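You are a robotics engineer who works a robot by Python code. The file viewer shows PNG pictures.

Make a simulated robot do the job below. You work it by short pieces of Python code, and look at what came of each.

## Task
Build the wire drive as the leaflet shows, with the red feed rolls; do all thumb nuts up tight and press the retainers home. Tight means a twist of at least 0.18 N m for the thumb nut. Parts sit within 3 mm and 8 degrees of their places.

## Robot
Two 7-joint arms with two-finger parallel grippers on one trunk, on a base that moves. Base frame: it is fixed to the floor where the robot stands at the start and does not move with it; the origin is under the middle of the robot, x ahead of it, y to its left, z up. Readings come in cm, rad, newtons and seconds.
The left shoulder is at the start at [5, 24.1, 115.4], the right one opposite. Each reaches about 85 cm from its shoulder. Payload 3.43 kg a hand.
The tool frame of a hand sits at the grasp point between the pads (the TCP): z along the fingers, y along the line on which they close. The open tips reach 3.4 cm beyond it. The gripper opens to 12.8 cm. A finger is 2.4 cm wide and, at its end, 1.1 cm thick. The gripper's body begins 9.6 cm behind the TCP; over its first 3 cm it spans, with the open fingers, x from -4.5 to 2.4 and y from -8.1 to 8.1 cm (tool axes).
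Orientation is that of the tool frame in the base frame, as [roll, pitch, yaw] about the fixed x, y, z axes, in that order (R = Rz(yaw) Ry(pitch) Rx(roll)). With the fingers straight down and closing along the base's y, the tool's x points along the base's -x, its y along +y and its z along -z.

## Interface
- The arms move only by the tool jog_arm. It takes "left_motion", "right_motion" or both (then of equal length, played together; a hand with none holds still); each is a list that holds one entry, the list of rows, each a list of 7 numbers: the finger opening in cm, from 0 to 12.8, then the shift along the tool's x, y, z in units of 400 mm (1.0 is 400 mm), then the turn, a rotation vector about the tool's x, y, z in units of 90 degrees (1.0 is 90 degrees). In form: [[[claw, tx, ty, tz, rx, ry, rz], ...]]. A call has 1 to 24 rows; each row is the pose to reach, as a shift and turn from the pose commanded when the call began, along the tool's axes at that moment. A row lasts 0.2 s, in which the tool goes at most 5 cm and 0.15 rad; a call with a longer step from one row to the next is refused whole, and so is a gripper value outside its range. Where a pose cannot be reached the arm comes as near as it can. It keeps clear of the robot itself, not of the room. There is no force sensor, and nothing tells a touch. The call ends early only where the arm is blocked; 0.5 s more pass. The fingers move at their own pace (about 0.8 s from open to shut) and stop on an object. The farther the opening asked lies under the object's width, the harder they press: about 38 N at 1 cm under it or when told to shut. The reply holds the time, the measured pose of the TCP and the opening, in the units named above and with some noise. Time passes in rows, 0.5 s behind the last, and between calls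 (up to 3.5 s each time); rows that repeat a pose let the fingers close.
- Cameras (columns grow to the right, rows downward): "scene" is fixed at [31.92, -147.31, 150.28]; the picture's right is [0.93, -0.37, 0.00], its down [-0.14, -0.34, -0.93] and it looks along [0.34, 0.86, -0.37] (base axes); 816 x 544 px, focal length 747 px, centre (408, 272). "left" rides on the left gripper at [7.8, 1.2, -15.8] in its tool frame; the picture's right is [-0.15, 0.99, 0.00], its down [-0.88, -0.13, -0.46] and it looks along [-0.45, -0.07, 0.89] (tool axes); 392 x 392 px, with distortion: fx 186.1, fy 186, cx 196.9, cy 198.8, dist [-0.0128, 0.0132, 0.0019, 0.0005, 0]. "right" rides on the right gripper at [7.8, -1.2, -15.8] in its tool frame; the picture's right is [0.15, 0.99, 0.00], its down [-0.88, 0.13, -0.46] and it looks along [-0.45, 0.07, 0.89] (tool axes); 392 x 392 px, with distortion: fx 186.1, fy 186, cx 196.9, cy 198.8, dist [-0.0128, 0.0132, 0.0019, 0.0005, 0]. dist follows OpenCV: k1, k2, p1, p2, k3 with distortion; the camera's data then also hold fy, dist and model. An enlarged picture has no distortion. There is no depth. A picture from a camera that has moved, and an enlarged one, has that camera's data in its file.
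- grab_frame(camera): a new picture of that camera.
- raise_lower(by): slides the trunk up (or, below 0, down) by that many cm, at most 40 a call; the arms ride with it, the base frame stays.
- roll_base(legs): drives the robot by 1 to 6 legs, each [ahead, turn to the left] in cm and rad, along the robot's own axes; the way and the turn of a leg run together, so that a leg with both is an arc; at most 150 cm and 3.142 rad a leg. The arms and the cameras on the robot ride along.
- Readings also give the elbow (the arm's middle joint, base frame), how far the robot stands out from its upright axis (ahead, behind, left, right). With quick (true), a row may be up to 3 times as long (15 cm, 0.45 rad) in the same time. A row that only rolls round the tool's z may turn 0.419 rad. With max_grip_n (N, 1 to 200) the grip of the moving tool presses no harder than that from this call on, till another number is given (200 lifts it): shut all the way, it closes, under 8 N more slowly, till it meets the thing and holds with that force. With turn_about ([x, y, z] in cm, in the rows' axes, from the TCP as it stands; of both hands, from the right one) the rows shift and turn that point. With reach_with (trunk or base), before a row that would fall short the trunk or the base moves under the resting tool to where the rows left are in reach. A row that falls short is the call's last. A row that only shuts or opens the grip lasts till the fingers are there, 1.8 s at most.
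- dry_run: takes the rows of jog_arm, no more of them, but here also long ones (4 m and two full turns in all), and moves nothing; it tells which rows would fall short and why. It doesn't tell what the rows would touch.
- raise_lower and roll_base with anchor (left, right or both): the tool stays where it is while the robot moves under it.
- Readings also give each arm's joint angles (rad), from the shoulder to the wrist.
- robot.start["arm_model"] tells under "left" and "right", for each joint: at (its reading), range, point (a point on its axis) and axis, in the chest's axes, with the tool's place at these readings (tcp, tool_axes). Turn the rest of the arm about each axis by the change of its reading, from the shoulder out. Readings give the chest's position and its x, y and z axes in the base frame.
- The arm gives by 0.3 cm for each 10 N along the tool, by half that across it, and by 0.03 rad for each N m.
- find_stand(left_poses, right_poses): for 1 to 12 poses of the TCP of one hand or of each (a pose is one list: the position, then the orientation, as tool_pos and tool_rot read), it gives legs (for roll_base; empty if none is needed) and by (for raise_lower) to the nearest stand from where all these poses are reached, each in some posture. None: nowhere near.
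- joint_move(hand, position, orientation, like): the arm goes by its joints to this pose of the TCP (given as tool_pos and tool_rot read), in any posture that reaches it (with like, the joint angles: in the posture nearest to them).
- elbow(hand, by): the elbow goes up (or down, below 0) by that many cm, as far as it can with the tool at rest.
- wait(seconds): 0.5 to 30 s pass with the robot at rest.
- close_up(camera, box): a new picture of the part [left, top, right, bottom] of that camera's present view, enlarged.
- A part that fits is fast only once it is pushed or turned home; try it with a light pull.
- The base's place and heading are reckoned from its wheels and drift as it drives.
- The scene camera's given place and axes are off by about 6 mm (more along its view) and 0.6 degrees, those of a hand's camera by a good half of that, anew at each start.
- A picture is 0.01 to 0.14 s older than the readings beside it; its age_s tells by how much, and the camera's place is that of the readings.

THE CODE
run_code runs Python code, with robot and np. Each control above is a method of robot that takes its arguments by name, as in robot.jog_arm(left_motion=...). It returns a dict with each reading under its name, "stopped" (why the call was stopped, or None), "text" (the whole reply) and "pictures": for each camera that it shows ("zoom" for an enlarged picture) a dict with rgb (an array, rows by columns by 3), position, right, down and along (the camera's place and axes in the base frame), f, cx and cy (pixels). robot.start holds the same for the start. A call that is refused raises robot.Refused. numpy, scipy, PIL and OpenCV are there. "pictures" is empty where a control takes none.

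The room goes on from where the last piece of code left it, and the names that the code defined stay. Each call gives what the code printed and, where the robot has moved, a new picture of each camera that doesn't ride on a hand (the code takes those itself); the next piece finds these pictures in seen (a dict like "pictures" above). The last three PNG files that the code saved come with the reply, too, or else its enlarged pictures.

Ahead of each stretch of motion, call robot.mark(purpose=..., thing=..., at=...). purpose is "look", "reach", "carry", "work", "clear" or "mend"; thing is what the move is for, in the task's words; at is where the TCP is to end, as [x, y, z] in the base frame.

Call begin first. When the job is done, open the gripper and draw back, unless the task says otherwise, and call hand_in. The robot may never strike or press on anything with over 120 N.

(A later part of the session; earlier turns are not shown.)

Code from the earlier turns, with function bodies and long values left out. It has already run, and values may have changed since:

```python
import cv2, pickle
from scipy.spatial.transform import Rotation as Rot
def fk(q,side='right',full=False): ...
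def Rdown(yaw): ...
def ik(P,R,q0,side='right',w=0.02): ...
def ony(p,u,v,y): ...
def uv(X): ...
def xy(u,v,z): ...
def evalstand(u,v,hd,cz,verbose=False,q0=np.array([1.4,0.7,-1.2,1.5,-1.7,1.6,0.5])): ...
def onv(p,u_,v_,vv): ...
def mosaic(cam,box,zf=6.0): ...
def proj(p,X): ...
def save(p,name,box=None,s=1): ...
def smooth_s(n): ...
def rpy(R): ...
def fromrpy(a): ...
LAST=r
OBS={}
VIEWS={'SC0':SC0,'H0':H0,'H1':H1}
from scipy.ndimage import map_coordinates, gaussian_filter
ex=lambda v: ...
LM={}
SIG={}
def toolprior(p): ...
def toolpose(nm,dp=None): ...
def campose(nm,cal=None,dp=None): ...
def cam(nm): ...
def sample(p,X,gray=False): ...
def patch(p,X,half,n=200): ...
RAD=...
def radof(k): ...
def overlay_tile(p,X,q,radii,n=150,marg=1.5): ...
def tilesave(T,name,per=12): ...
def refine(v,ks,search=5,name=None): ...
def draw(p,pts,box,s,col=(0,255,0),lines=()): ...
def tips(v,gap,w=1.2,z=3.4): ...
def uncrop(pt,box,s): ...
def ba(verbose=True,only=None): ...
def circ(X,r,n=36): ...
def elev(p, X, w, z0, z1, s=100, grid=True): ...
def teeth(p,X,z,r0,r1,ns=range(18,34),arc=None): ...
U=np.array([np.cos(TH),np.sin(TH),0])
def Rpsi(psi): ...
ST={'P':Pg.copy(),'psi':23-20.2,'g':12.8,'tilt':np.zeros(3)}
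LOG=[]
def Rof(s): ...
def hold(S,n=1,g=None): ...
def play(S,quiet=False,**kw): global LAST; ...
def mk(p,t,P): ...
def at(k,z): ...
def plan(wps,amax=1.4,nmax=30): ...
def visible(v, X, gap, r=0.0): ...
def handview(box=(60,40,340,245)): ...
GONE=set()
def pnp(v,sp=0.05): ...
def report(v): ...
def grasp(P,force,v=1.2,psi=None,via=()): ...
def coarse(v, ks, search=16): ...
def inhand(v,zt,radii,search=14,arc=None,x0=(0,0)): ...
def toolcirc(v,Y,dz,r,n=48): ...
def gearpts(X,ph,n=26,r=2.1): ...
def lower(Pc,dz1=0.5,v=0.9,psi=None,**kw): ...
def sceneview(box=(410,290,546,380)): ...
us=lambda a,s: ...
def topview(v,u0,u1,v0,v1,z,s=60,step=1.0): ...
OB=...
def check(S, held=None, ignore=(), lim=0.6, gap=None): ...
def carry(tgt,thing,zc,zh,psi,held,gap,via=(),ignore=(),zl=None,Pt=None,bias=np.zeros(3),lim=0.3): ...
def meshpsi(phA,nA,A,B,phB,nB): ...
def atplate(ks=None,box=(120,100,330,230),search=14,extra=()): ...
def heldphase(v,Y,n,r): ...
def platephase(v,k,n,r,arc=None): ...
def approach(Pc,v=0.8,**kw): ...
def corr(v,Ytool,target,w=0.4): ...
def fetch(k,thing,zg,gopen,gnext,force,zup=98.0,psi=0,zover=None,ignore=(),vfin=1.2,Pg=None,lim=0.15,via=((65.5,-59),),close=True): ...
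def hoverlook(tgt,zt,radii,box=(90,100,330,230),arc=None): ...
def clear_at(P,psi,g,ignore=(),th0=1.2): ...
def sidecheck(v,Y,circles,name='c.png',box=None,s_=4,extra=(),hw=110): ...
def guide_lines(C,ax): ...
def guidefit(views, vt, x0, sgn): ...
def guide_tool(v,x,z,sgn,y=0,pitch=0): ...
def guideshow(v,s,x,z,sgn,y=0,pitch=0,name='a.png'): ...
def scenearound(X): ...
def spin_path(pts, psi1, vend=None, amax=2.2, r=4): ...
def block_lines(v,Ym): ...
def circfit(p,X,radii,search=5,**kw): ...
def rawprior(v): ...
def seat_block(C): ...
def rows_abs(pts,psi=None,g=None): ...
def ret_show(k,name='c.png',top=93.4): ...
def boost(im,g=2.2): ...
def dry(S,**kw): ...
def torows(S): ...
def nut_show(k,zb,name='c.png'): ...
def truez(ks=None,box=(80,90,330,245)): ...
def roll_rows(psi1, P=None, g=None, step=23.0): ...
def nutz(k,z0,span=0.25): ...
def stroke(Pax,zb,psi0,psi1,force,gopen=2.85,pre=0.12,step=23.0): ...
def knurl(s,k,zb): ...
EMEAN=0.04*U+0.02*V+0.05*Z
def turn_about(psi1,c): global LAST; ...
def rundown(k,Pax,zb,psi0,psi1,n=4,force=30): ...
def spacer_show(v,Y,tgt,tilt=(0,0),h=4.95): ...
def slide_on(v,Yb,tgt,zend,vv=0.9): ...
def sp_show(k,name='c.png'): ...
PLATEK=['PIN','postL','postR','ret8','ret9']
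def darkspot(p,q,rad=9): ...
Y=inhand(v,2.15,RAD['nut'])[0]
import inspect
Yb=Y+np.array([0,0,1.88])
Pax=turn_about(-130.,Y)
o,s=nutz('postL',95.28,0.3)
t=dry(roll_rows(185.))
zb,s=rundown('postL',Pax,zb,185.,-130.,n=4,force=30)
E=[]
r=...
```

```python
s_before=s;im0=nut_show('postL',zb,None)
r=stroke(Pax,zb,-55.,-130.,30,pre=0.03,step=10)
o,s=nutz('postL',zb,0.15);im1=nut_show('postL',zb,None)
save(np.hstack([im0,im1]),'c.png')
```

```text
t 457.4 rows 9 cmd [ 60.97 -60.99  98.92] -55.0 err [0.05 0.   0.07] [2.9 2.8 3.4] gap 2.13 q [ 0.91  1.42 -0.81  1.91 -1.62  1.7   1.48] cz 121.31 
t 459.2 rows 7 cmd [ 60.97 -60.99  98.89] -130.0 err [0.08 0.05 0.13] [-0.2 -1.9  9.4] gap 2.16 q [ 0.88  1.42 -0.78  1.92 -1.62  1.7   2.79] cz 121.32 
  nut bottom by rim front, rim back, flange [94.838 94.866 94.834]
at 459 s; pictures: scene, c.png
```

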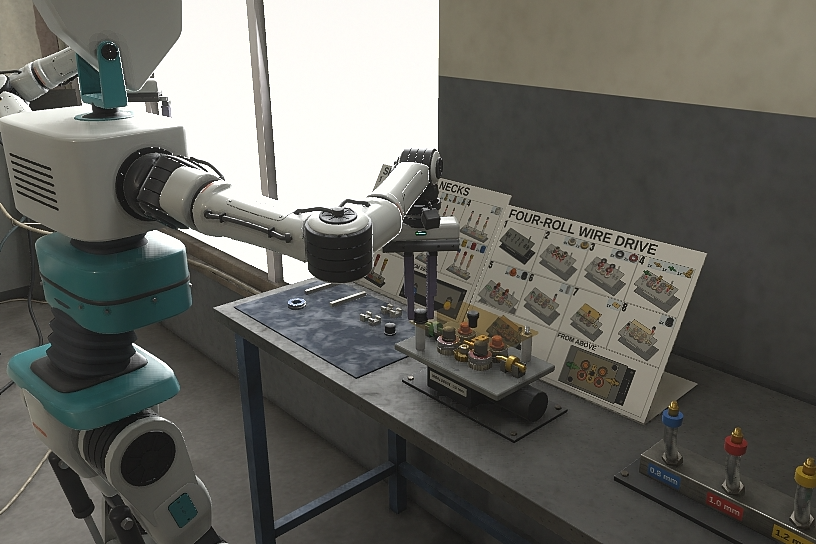

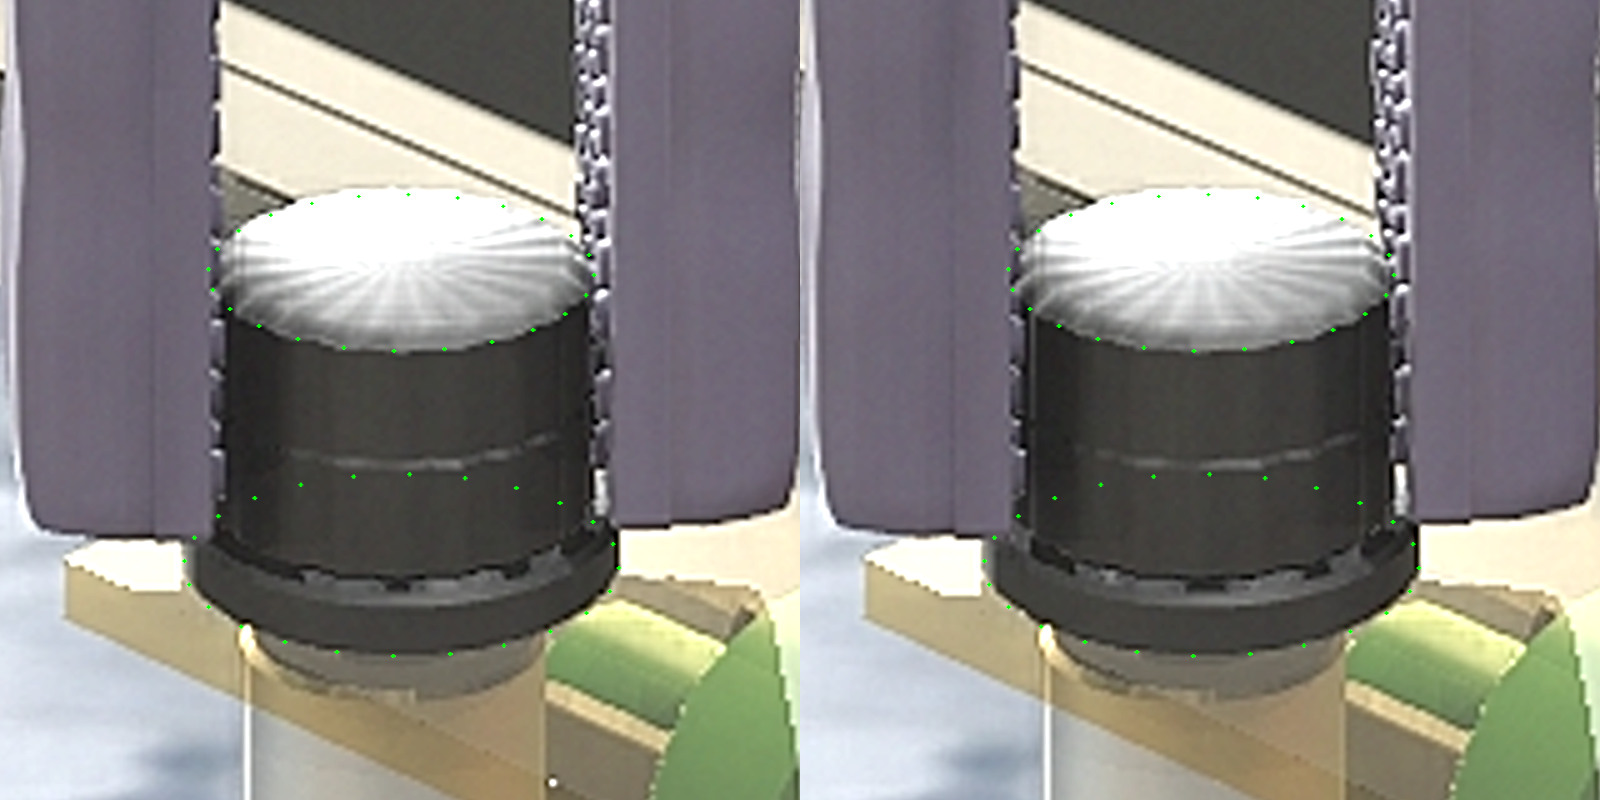

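```python
OB['postL']=(LM['postL'],1.3,96.75)
print({k:(uv(o_[0]).round(1),o_[1],o_[2]) for k,o_ in OB.items() if k not in GONE})
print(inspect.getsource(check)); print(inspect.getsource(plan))
s=scenearound(at('nut1',83.3));p=cam(s);q=proj(p,at('nut1',83.3))
im=draw(p,list(circ(at('nut1',82.37+1.88),1.13,24))+list(circ(at('nut1',82.37),1.28,24)),[q[0]-80,q[1]-80,q[0]+80,q[1]+80],5);save(boost(im,1.6),'c.png')
```

```text
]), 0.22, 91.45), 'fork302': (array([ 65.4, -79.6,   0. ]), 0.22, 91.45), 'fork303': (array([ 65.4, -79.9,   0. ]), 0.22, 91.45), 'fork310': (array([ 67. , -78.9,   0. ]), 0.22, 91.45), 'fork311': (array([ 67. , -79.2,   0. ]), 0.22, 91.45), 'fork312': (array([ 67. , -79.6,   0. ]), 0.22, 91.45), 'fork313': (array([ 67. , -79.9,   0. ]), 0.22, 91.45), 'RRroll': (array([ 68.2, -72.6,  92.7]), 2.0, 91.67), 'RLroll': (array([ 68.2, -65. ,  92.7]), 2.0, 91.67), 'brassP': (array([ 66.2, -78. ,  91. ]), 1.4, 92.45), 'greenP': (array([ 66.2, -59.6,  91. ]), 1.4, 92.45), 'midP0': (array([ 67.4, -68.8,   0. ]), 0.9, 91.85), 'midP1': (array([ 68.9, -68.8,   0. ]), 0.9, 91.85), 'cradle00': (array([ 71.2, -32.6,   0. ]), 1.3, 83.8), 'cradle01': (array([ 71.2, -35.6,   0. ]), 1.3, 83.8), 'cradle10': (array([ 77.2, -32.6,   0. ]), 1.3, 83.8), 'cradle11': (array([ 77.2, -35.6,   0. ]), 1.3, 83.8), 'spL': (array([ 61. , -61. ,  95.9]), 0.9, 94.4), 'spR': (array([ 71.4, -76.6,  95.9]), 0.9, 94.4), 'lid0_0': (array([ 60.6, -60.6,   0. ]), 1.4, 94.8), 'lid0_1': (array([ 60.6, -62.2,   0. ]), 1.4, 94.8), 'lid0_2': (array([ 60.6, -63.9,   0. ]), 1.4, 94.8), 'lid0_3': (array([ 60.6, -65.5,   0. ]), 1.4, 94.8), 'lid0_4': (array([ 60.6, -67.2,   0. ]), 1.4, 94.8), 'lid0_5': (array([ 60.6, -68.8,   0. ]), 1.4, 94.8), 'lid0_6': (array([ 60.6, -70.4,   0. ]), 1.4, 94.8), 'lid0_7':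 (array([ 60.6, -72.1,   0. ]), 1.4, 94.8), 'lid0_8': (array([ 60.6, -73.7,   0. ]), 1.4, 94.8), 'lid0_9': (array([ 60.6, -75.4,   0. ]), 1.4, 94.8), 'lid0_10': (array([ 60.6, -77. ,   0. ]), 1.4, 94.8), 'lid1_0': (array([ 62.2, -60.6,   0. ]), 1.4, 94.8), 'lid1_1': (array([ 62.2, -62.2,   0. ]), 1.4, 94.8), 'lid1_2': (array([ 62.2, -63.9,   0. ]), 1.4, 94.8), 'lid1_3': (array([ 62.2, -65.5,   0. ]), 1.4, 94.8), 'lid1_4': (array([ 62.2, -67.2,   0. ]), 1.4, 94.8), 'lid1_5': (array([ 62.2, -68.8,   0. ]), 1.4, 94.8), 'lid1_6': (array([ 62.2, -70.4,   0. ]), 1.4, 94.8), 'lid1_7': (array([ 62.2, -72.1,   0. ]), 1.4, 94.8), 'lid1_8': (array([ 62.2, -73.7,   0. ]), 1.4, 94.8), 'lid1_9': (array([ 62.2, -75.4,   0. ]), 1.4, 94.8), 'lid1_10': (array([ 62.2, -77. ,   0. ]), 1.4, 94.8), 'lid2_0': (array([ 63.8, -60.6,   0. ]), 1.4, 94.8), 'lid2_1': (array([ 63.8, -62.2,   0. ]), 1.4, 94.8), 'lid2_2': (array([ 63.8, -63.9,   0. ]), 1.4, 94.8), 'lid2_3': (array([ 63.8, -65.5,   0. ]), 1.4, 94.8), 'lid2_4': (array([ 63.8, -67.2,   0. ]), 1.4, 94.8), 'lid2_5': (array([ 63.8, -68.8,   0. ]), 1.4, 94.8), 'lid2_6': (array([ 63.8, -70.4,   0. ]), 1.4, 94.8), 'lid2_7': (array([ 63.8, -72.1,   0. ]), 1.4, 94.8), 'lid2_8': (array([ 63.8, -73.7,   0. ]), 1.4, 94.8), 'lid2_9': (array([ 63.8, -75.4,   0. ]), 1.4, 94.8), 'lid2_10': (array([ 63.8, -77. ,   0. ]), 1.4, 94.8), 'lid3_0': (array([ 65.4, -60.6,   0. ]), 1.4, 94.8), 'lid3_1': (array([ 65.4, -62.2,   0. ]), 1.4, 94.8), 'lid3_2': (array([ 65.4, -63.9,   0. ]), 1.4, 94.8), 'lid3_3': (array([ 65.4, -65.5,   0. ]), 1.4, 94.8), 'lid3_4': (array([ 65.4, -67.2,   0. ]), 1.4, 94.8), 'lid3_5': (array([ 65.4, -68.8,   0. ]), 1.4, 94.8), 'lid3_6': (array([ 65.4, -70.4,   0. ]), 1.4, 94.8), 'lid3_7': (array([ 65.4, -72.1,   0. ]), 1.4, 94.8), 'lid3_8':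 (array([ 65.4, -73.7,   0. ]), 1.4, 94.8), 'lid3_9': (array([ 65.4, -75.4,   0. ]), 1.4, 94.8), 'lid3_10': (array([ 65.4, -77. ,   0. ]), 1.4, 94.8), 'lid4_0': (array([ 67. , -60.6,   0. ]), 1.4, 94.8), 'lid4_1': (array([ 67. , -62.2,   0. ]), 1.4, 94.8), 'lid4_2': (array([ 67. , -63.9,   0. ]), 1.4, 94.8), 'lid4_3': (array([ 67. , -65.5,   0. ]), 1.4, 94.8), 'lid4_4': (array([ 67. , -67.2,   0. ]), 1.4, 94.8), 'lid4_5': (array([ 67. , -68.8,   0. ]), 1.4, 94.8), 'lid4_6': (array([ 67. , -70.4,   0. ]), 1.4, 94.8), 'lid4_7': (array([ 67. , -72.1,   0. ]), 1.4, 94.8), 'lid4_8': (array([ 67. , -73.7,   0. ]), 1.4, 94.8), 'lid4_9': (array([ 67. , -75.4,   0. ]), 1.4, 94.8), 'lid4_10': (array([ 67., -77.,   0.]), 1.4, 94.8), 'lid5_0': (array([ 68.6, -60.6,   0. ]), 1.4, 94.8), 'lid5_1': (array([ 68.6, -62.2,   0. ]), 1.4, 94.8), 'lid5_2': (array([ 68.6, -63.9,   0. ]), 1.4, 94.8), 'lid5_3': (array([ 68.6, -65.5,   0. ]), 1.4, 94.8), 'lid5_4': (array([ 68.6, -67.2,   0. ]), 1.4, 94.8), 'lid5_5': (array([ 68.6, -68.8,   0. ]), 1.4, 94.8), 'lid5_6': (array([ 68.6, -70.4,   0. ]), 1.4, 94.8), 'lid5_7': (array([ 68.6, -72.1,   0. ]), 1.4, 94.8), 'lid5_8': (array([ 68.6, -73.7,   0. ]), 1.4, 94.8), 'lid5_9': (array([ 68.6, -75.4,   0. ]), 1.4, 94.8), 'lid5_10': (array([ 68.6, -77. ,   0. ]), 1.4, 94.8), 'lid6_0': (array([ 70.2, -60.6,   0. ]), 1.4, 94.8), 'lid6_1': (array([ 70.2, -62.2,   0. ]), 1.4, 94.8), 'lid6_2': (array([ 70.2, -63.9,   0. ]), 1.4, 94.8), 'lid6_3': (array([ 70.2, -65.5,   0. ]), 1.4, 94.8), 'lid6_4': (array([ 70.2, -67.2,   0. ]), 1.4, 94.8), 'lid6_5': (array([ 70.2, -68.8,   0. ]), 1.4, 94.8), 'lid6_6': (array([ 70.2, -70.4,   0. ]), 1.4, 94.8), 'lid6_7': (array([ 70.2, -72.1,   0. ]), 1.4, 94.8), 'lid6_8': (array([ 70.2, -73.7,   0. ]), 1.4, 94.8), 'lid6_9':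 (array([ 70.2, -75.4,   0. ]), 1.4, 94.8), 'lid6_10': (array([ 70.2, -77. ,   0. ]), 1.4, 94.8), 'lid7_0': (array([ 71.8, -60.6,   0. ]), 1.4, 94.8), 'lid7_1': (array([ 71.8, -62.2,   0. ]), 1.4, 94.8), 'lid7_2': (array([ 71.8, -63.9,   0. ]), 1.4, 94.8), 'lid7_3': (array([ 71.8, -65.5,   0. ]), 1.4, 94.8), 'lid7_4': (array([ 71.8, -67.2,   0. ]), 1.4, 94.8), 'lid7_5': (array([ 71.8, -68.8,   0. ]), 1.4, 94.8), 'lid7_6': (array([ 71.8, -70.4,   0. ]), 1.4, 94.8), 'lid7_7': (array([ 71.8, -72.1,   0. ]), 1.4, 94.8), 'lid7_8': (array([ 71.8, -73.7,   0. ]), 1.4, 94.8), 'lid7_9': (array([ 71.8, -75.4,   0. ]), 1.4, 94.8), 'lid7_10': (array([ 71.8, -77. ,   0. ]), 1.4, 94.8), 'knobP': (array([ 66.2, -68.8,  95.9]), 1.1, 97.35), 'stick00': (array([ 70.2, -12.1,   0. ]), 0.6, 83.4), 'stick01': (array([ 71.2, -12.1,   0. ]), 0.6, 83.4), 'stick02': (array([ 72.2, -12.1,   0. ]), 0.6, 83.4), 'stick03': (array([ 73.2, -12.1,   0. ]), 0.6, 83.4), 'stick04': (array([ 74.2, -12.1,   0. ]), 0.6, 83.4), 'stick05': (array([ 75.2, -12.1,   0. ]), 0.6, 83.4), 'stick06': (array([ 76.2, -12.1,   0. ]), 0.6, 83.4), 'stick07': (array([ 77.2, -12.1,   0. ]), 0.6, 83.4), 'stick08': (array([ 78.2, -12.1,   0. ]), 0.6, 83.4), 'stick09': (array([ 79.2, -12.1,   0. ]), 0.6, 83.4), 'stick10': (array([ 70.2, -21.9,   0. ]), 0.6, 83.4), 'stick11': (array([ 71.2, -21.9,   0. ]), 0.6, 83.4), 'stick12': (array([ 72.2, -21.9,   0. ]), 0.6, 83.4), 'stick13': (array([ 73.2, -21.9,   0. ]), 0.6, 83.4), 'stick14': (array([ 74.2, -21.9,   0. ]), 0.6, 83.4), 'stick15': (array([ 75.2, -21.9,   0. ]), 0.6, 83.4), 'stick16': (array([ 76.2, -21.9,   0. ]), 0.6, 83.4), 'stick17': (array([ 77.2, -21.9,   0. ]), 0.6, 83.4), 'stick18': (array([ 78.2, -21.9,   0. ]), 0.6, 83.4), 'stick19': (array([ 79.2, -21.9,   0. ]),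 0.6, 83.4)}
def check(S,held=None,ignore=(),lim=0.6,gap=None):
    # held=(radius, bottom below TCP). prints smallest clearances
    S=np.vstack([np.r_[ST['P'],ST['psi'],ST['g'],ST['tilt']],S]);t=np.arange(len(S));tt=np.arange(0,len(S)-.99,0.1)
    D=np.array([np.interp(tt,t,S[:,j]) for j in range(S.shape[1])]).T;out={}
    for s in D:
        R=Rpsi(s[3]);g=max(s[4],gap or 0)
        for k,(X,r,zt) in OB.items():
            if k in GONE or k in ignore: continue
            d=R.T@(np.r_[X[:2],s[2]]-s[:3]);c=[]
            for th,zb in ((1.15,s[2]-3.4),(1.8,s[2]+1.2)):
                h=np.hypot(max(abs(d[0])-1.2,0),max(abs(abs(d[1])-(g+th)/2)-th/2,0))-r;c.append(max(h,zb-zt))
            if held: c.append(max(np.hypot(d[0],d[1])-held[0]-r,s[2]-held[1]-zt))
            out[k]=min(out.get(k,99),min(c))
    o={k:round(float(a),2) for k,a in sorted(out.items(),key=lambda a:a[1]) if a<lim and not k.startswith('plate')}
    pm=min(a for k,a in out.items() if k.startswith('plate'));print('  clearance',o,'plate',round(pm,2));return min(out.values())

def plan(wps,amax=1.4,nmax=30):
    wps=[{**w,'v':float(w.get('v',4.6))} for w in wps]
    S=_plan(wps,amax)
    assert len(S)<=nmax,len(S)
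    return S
at 459 s; pictures: c.png
```

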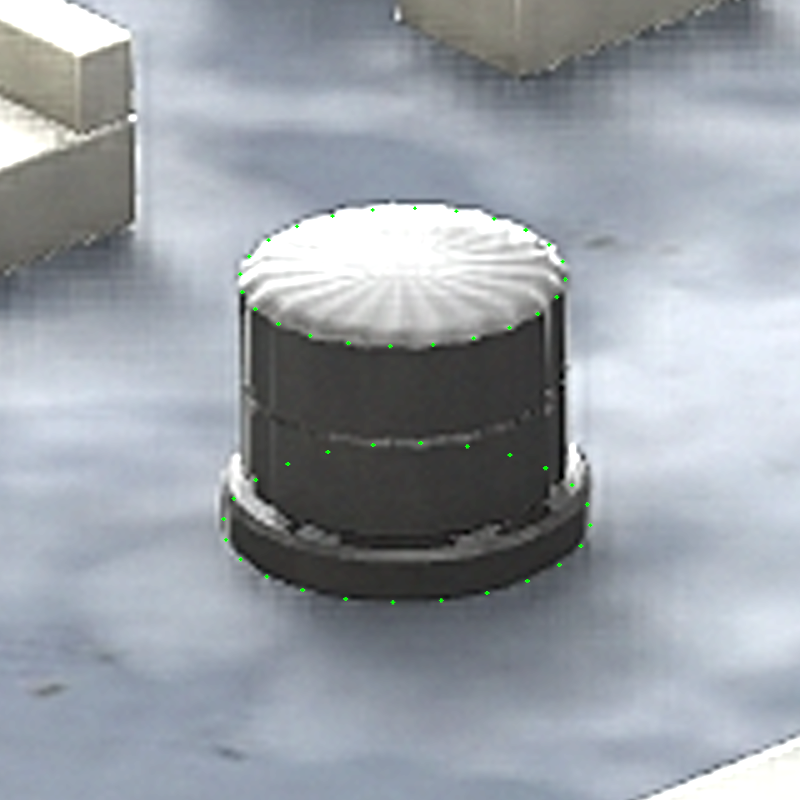

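```python
OB['postL']=(LM['postL'],1.25,96.75)
r=fetch('nut1','thumb nut',86.42,2.85,3.2,30,psi=-20,ignore=(),via=(),zup=102.5,zover=94.5,lim=0.03,Pg=at('nut1',86.42)-0.05*U)
s=scenearound(at('nut1',83.3));p=cam(s);q=proj(p,at('nut1',83.3))
im=draw(p,list(circ(at('nut1',82.37+1.88),1.13,24))+list(circ(at('nut1',82.37),1.28,24)),[q[0]-80,q[1]-80,q[0]+80,q[1]+80],5);save(boost(im,1.6),'c.png')
```

```text
clearance {'postL': 0.15} plate 5.16
t 465.5 rows 23 cmd [ 70.49 -41.35  86.42] -20.0 err [0.03 0.07 0.06] [-0.1  4.3 -1.5] gap 2.19 q [ 1.03  0.74 -1.14  1.58 -1.96  1.62  1.18] cz 121.13
at 466 s; pictures: scene, c.png
```

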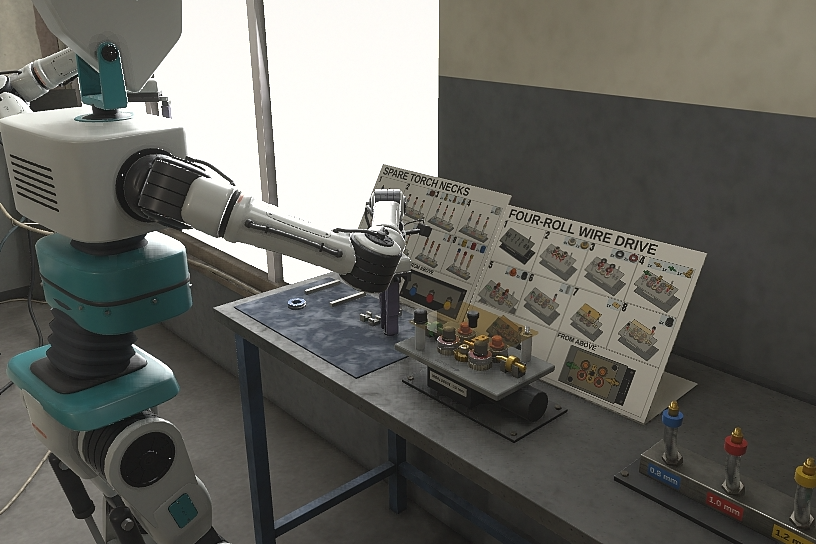

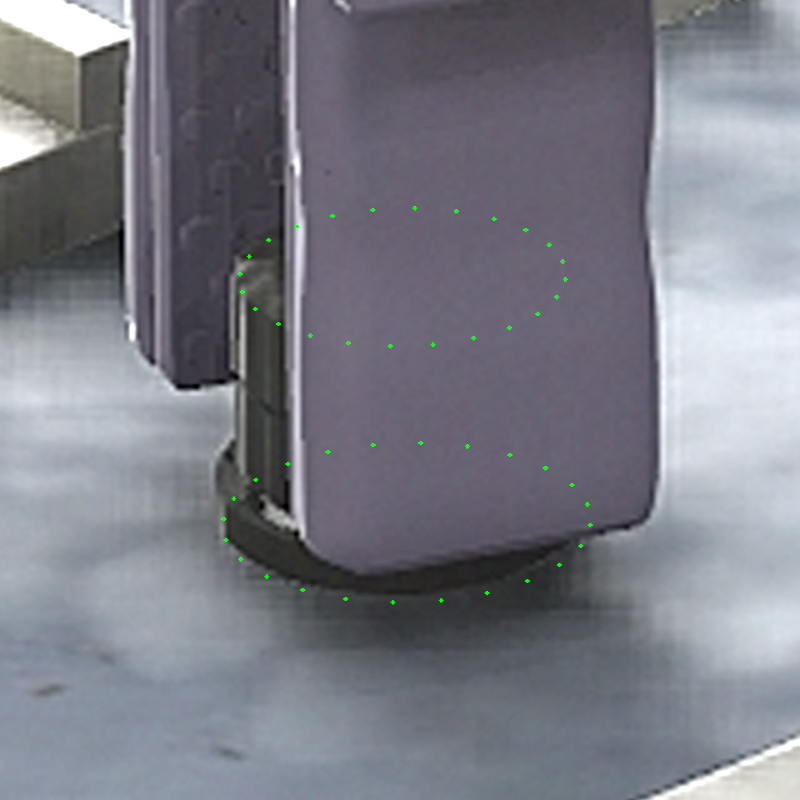

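```python
p=cam(sceneview([0,0,816,544])) if False else None
f=robot.grab_frame(camera='scene')['pictures']['scene']
def ray_(px,py):
    d=np.array(f['along'])+np.array(f['right'])*(px-f['cx'])/f['f']+np.array(f['down'])*(py-f['cy'])/f['f'];return d
C=np.array(f['position']);d=ray_(645,423);B=C+d*(82.2-C[2])/d[2];print('leaflet bottom right',uv(B))
d=ray_(706,253);t=(uv(B)[1]-uv(C)[1])/uv(d)[1];print('leaflet top right',uv(C+d*t))
P0=ST['P'].copy();Pt=at('postR',100.35)-EMEAN*np.array([1,1,0])
S=plan([dict(P=P0+[0,0,1.2],v=1.5,r=0),dict(P=np.r_[P0[:2],97.0],r=4),dict(P=xy(71.3,-55,102.0),r=4),dict(P=np.r_[Pt[:2],102.0],psi=95,r=1.2),dict(P=Pt,v=1.5)])
print(len(S));print(np.c_[[uv(s_[:3]) for s_ in S],S[:,3]].round(1));print(check(S,(1.3,4.1),(),gap=2.2));print(dry(S))
```

```text
leaflet bottom right [ 78.281 -97.007  82.2  ]
leaflet top right [ 90.596 -97.007 108.922]
24
[[ 70.5 -41.3  87.1 -20. ]
 [ 70.5 -41.3  88.8 -20. ]
 [ 70.5 -41.3  91.9 -20. ]
 [ 70.5 -42.1  96.  -20. ]
 [ 70.7 -45.6  98.6 -20. ]
 [ 71.  -49.9 100.1 -20. ]
 [ 71.2 -54.2 101.6 -18.6]
 [ 71.3 -56.7 102.  -10.9]
 [ 71.3 -58.2 102.   -3.1]
 [ 71.3 -59.7 102.    4.8]
 [ 71.3 -61.1 102.   12.7]
 [ 71.3 -62.6 102.   20.5]
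 [ 71.3 -64.1 102.   28.4]
 [ 71.3 -65.6 102.   36.2]
 [ 71.3 -67.1 102.   44.1]
 [ 71.3 -68.5 102.   52. ]
 [ 71.3 -70.  102.   59.8]
 [ 71.3 -71.5 102.   67.7]
 [ 71.3 -73.  102.   75.5]
 [ 71.3 -74.4 102.   83.4]
 [ 71.3 -75.6 102.   89.6]
 [ 71.3 -76.3 102.   93.4]
 [ 71.3 -76.6 101.   95. ]
 [ 71.3 -76.6 100.4  95. ]]
  clearance {'postR': 0.38} plate 6.6
0.37932467750552235
every row is in reach
at 466 s; pictures: scene
```

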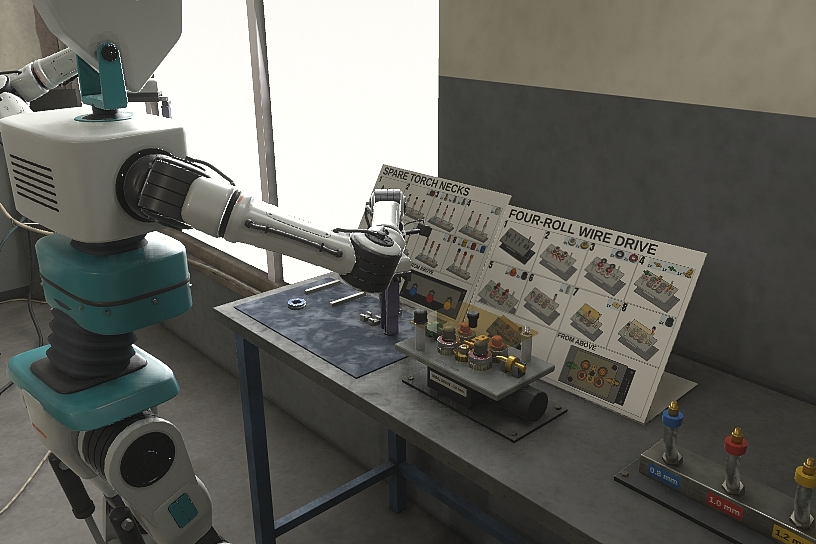

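```python
S=plan([dict(P=P0+[0,0,1.2],v=1.5,r=0),dict(P=np.r_[P0[:2],97.0],r=4,psi=3),dict(P=xy(71.3,-55,102.0),r=4,psi=38),dict(P=np.r_[Pt[:2],102.0],psi=95,r=1.2),dict(P=Pt,v=1.5)])
print(len(S));assert check(S,(1.3,4.1),(),gap=2.2)>0.3;assert dry(S)=='every row is in reach'
mk('carry','thumb nut',Pt);r=play(S)
print(PLATEK)
v=handview((90,90,330,260));save(VIEWS[v],'a.png')
s=scenearound(at('postR',96.5));p=cam(s);q=proj(p,at('postR',96.3))
im=draw(p,list(circ(LM['postR'],0.4,16))+list(circ(at('postR',96.4),1.28,24)),[q[0]-80,q[1]-80,q[0]+80,q[1]+80],5);save(boost(im,1.6),'c.png')
```

```text
19
  clearance {'postR': 0.38} plate 6.55
t 469.9 rows 19 cmd [ 71.35 -76.63 100.35] 95.0 err [0.02 0.06 0.07] [ 2.1 -1.4 -1.6] gap 2.19 q [ 1.33  1.16 -1.07  1.   -1.8   1.76 -1.78] cz 121.13 
['PIN', 'postL', 'postR', 'ret8', 'ret9']
at 470 s; pictures: scene, a.png, c.png
```

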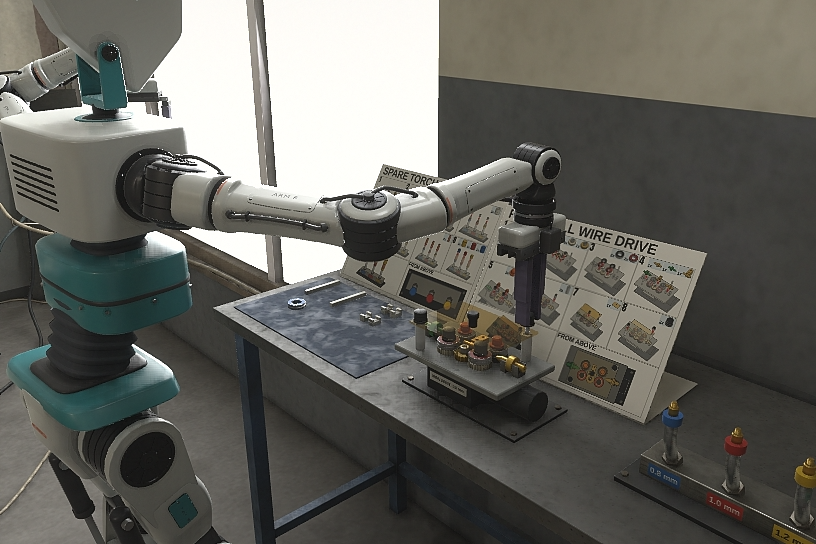

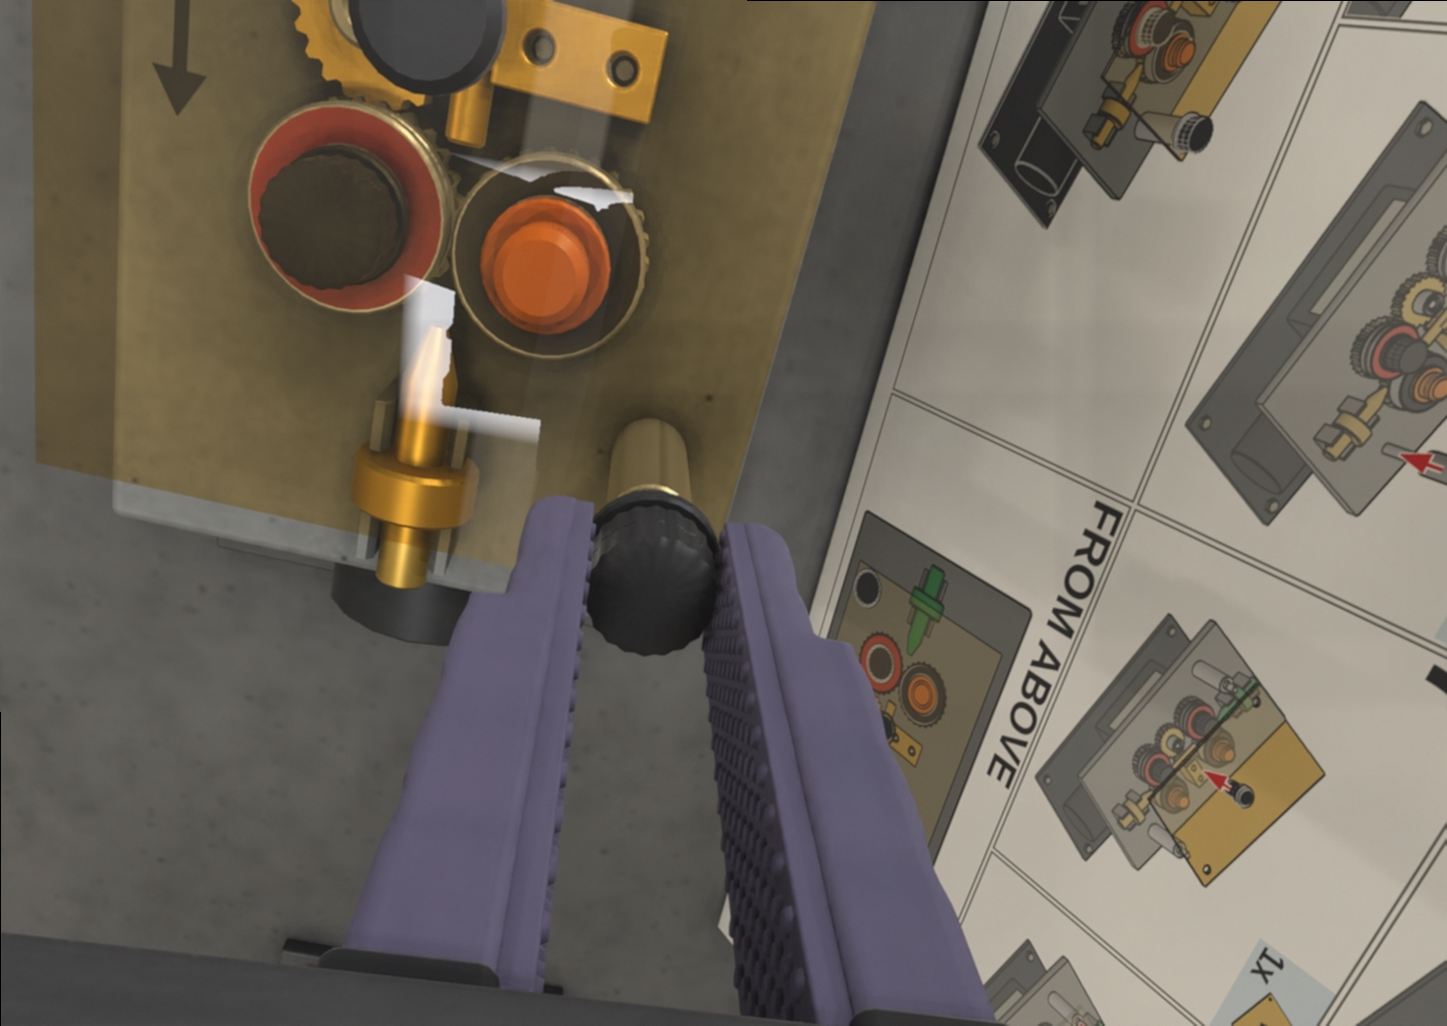

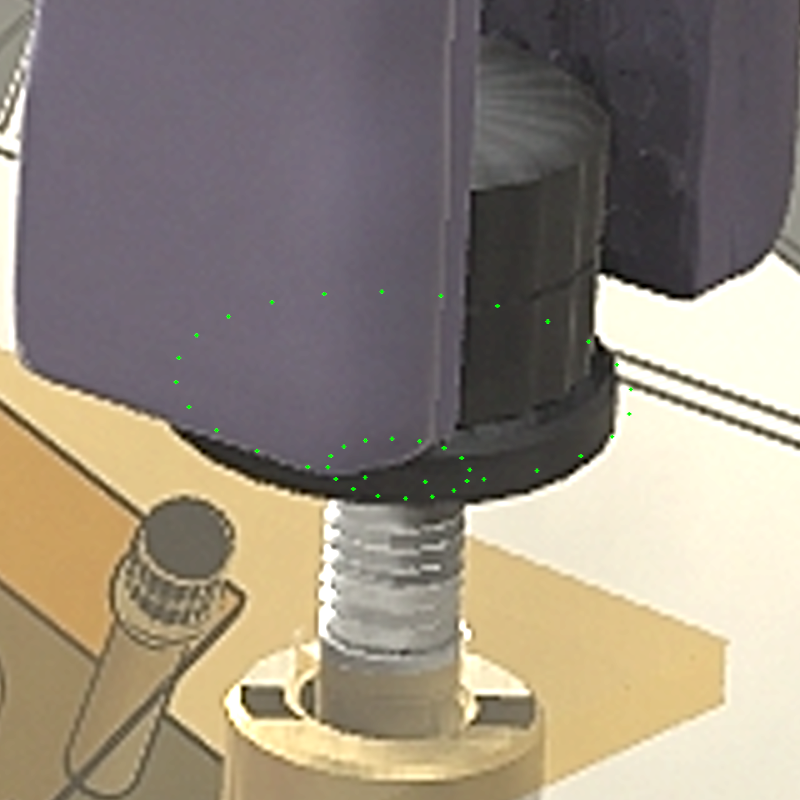

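```python
print({k:uv(LM[k]).round(2) for k in ['ret8','ret9','mh1','mh2','dotL','dotR','dotB','postR'] if k in LM})
print({k:RAD.get(k) for k in ['ret8','ret9','nut','mh1']})
```

```text
{'ret8': array([ 68.22, -65.01,  93.4 ]), 'ret9': array([ 68.23, -72.61,  93.4 ]), 'mh1': array([ 67.37, -68.81,  91.84]), 'mh2': array([ 68.96, -68.8 ,  91.84]), 'dotL': array([ 61.17, -59.89,  89.44]), 'dotR': array([ 72.42, -74.99,  89.46]), 'dotB': array([ 70.79, -59.56,  89.47]), 'postR': array([ 71.39, -76.61,  95.88])}
{'ret8': None, 'ret9': None, 'nut': (1.12,), 'mh1': None}
at 470 s; pictures: none, as the robot has not moved
```

```python
v=handview((90,70,330,230));print(radof('ret9'))
T,o=refine(v,['ret9'],search=8);print(o)
p=cam(v)
for k in ['mh1','mh2','dotR']:
    q=proj(p,LM[k]);print(k,q.round(1),end=' ')
    if k=='dotR':
        qq=darkspot(p,q);OBS[v][k]=qq;SIG[(v,k)]=0.7;print(qq.round(1))
    else:
        r_=circfit(p,LM[k],(0.37,),8);print(r_);OBS[v][k]=r_[0];SIG[(v,k)]=0.8;T.append(overlay_tile(p,LM[k],r_[0],r_[1]))
pnp(v);report(v);ob=OBS.pop(v)
Y,t,rs=inhand(v,2.15,RAD['nut']);print(Y,rs)
P,R=toolpose(v);Yb=Y+np.array([0,0,1.88]);print('nut bottom - post top',uv(P+R@Yb-LM['postR']))
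tilesave(T+[cv2.resize(t,(150,150))],'b.png')
p=cam(v);q=proj(p,at('postR',93));im=draw(p,list(circ(at('postR',94.4),0.9,24))+list(circ(at('postR',89.44),0.9,24))+list(toolcirc(v,Y,0,1.12,24))+list(toolcirc(v,Y,1.55,1.28,24))+[LM['dotR']],[q[0]-130,q[1]-130,q[0]+130,q[1]+190],3);save(boost(im,1.5),'a.png')
s=sidecheck(v,Y,[(0,1.13),(1.55,1.28),(1.88,1.28)],s_=5,hw=90,extra=list(circ(at('postR',94.79),0.4,16)))
```

```text
(0.7,)
{'ret9': [0.7]}
mh1 [539.4 168.3] (array([539.441, 167.377]), array([0.309]), np.float64(5.030388394482493))
mh2 [622.3 190. ] (array([622.46 , 189.225]), array([0.307]), np.float64(5.411517508744849))
dotR [708.6 518.8] [709.1 518.8]
H112 pnp [-0.003 -0.007 -0.024] [-0.1  0.  -0.1] {'ret9': (0.0, -0.4), 'mh1': (0.1, 0.4), 'mh2': (0.1, 0.3), 'dotR': (-0.2, -0.1)}
H112 true-cmd [0.008 0.02  0.011] rot [ 1.1 -0.5 -3.3]
[0.098 0.001 2.15 ] [1.123]
nut bottom - post top [-0.038  0.103  0.447]
at 470 s; pictures: b.png, a.png, c.png
```

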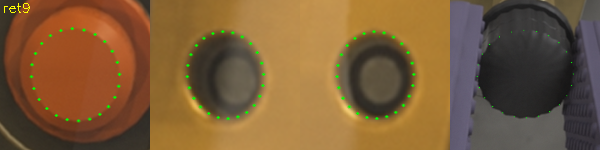

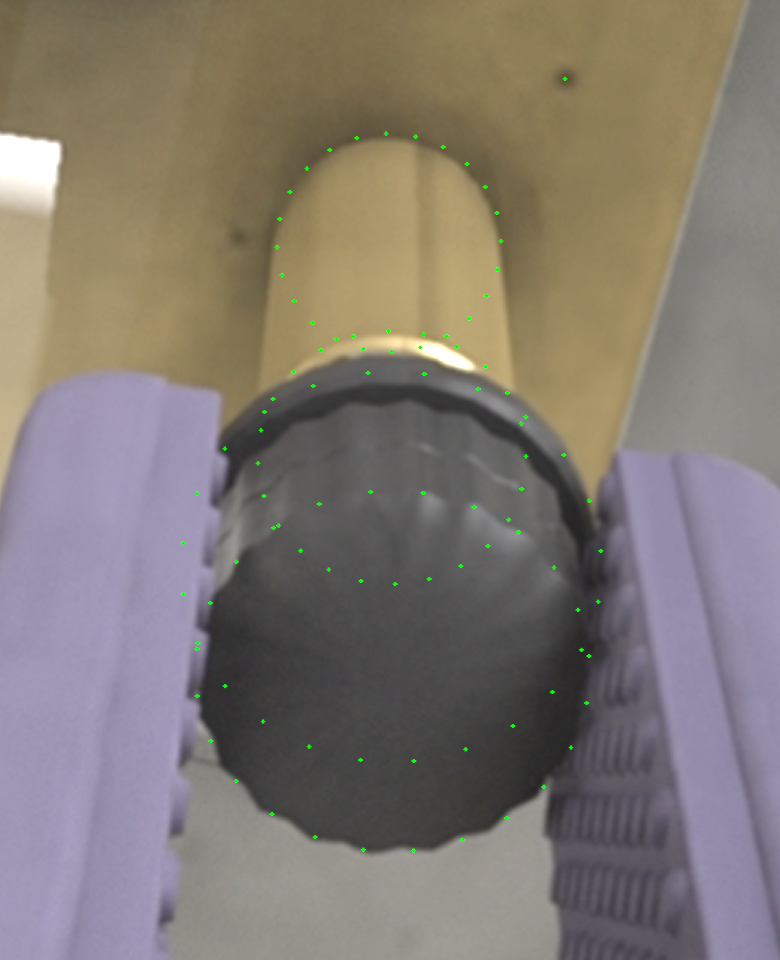

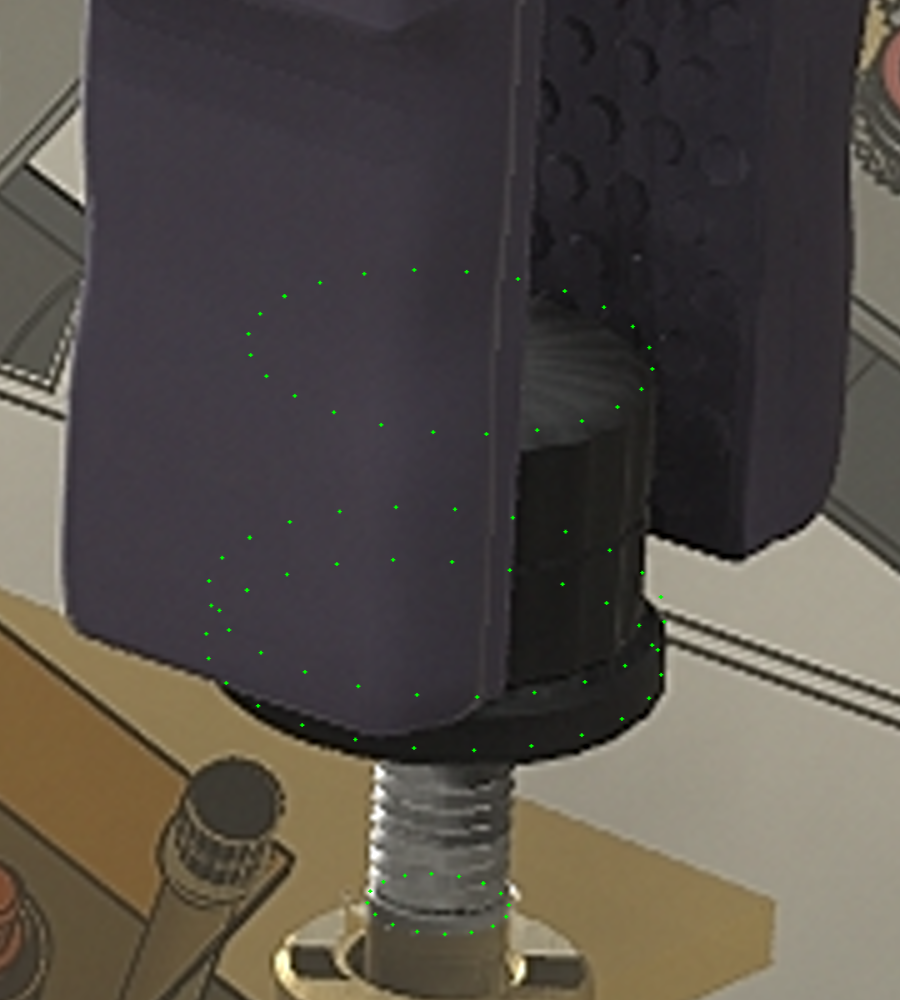

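```python
Y,t,rs=inhand(v,2.22,RAD['nut']);Yb=Y+np.array([0,0,1.88]);print(Y,'nut bottom - post top',uv(P+R@Yb-LM['postR']))
Pc=corr(v,Yb,LM['postR'],0.6);print(uv(Pc),uv(ST['P']))
mk('work','thumb nut',np.r_[Pc[:2],Pc[2]-0.7])
r=play(rows_abs([np.r_[Pc[:2],z] for z in Pc[2]+np.array([0.22,0.1,-0.08,-0.3,-0.5,-0.7])]))
zb=r['right_tool_pos'][2]-Yb[2];print('nut bottom',zb,'below top',LM['postR'][2]-zb)
im=nut_show('postR',zb)
for ps in (-150.,-160.,-165.): print(ps,dry(roll_rows(ps)))
```

```text
[0.068 0.006 2.22 ] nut bottom - post top [-0.03   0.073  0.377]
[ 71.365 -76.702  99.957] [ 71.348 -76.629 100.35 ]
t 471.3 rows 6 cmd [ 71.37 -76.7   99.26] 95.0 err [0.01 0.05 0.21] [ 4.1 -1.2 -1.6] gap 2.19 q [ 1.32  1.16 -1.07  1.   -1.8   1.74 -1.79] cz 121.14 
nut bottom 95.37 below top 0.5136626624410354
-150.0 every row is in reach
-160.0 every row is in reach
-165.0 every row is in reach
at 471 s; pictures: scene, c.png
```

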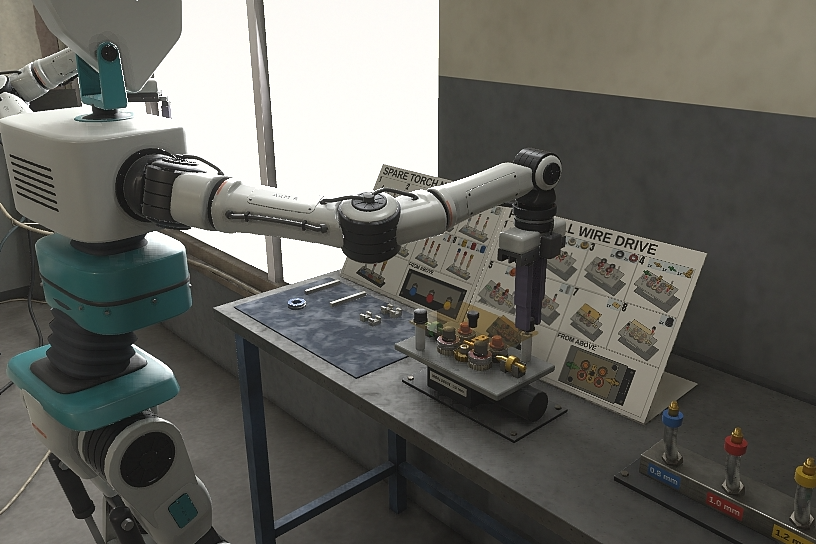

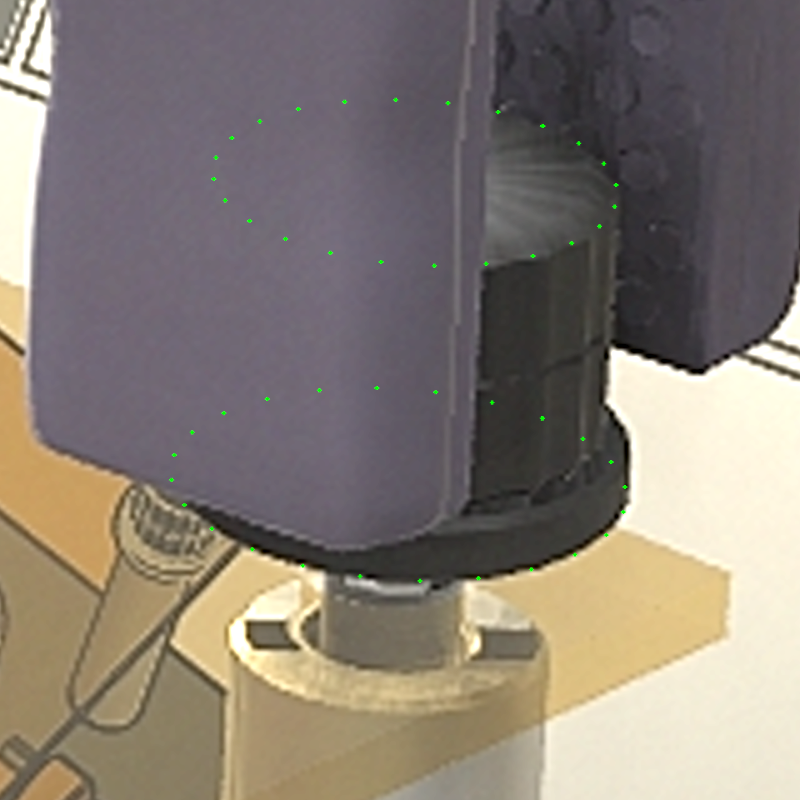

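```python
Pax=turn_about(-165.,Y);print(uv(Pax))
def nutz(k,z0,span=0.25):
    s=scenearound(at(k,z0+0.9));p=cam(s);g=p['rgb'].astype(np.float32).mean(2);gy=gaussian_filter(np.sqrt(g),0.9,order=(1,0))
    d=at(k,0)-p['position'];a0=np.arctan2(d[1],d[0])
    def arc(z,r,c,w=35):
        a=c+np.radians(np.linspace(-w,w,40));q=proj(p,at(k,z)+r*np.c_[np.cos(a),np.sin(a),0*a]);return map_coordinates(gy,[q[:,1],q[:,0]],order=1)
    zs=np.arange(z0-span,z0+span,0.004)
    a=[-arc(z+1.88,1.13,a0+np.pi,24).mean() for z in zs];b=[np.abs(arc(z+1.88,1.13,a0,24)).mean() for z in zs];c=[arc(z,1.26,a0+np.pi).mean() for z in zs]
    o=np.array([zs[np.argmax(x)] for x in (a,b,c)]);print('  nut bottom by rim front, rim back, flange',o.round(3));return o,s
o,s=nutz('postR',95.27,0.25);zb=np.median(o);im=nut_show('postR',zb)
print('by reading',LAST['right_tool_pos'][2]-Yb[2]); print(dry(roll_rows(152.)))
```

```text
t 474.5 err [ 0.09 -0.07  0.15] None 2.19 [1.222, 1.133, -0.901, 0.997, -1.89, 1.784, 2.737]
[ 71.365 -76.634  99.257]
  nut bottom by rim front, rim back, flange [95.26  95.292 95.256]
by reading 95.31
every row is in reach
at 474 s; pictures: scene, c.png
```

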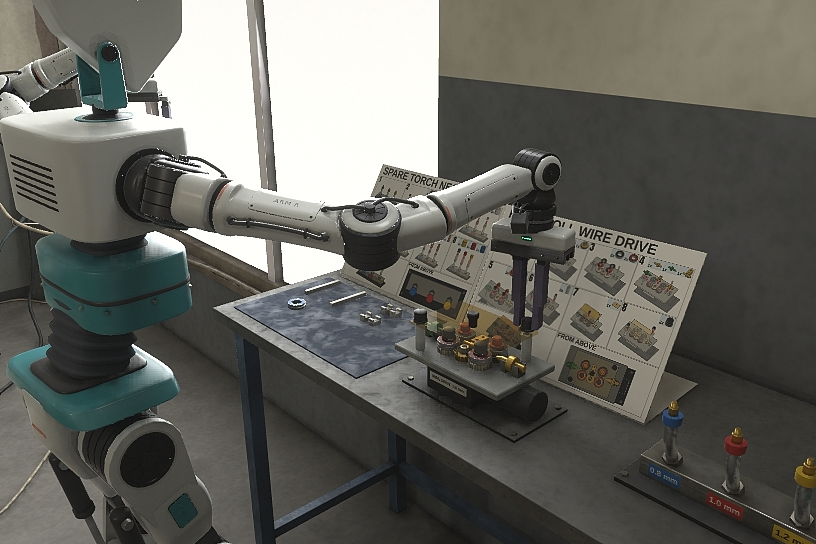

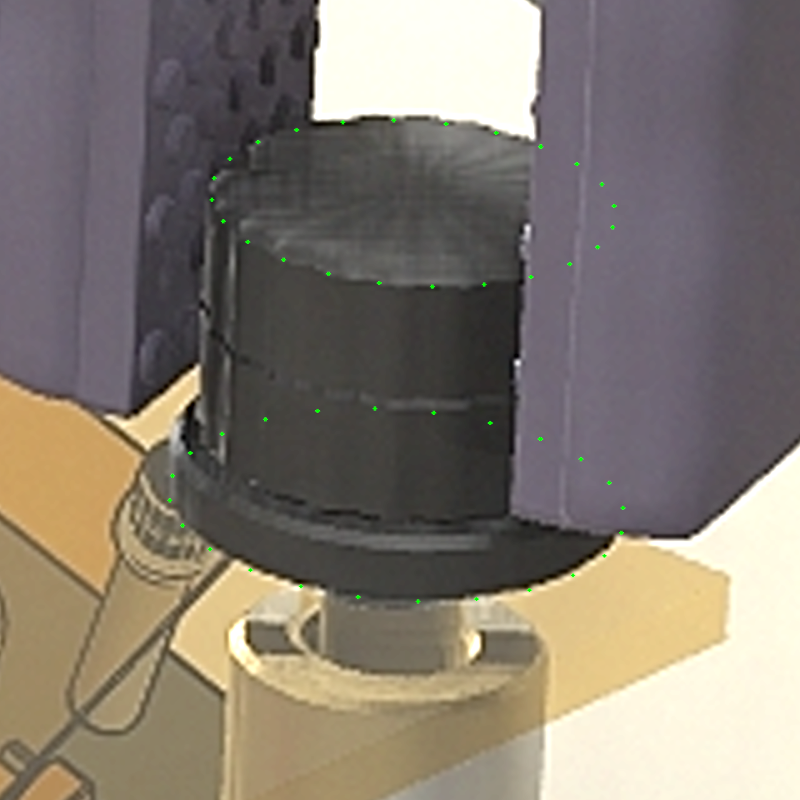

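```python
mk('work','thumb nut',np.r_[Pax[:2],98.9])
zb,s=rundown('postR',Pax,zb,152.,-165.,n=4,force=30)
im=nut_show('postR',zb)
```

```text
t 479.7 rows 19 cmd [ 71.37 -76.63  99.34] 152.0 err [ 0.18 -0.11  0.05] [ 1.4 -0.7  5.5] gap 2.15 q [ 1.33  1.17 -1.1   1.   -1.78  1.72 -2.78] cz 121.1 
t 483.3 rows 16 cmd [ 71.37 -76.63  99.22] -165.0 err [0.08 0.07 0.01] [ 0.5 -4.  -2.8] gap 2.16 q [ 1.2   1.13 -0.87  1.01 -1.9   1.78  2.74] cz 121.34 
  nut bottom by rim front, rim back, flange [95.152 95.184 95.152]
t 488.3 rows 19 cmd [ 71.37 -76.63  99.23] 152.0 err [0.09 0.01 0.14] [-0.  -5.6  5.5] gap 2.18 q [ 1.32  1.17 -1.09  1.01 -1.79  1.72 -2.78] cz 121.34 
t 491.9 rows 16 cmd [ 71.37 -76.63  99.11] -165.0 err [0.03 0.08 0.1 ] [ 3.3 -2.2 -0.8] gap 2.18 q [ 1.2   1.14 -0.87  1.01 -1.89  1.78  2.74] cz 121.3 
  nut bottom by rim front, rim back, flange [95.032 95.064 95.04 ]
t 496.7 rows 19 cmd [ 71.37 -76.63  99.12] 152.0 err [0.02 0.04 0.1 ] [ 2.3 -1.2  0.5] gap 2.16 q [ 1.32  1.17 -1.09  1.   -1.78  1.72 -2.78] cz 121.31 
t 500.4 rows 16 cmd [ 71.37 -76.63  99.  ] -165.0 err [0.12 0.04 0.11] [ 1.8 -0.6 -1.8] gap 2.16 q [ 1.2   1.13 -0.88  1.   -1.89  1.78  2.74] cz 121.08 
  nut bottom by rim front, rim back, flange [94.92  94.956 94.928]
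t 505.6 rows 19 cmd [ 71.37 -76.63  99.01] 152.0 err [0.11 0.02 0.14] [ 1.4 -3.   0.5] gap 2.18 q [ 1.32  1.17 -1.09  1.   -1.78  1.72 -2.78] cz 121.08 
t 509.2 rows 16 cmd [ 71.37 -76.63  98.89] -165.0 err [-0.01  0.02  0.14] [-2.9 -2.9  6.2] gap 2.23 q [ 1.19  1.14 -0.88  1.01 -1.89  1.77  2.74] cz 121.1 
  nut bottom by rim front, rim back, flange [94.844 94.876 94.844]
[95.26  95.152 95.04  94.928 94.844] full stroke 0.108
at 509 s; pictures: scene, c.png
```

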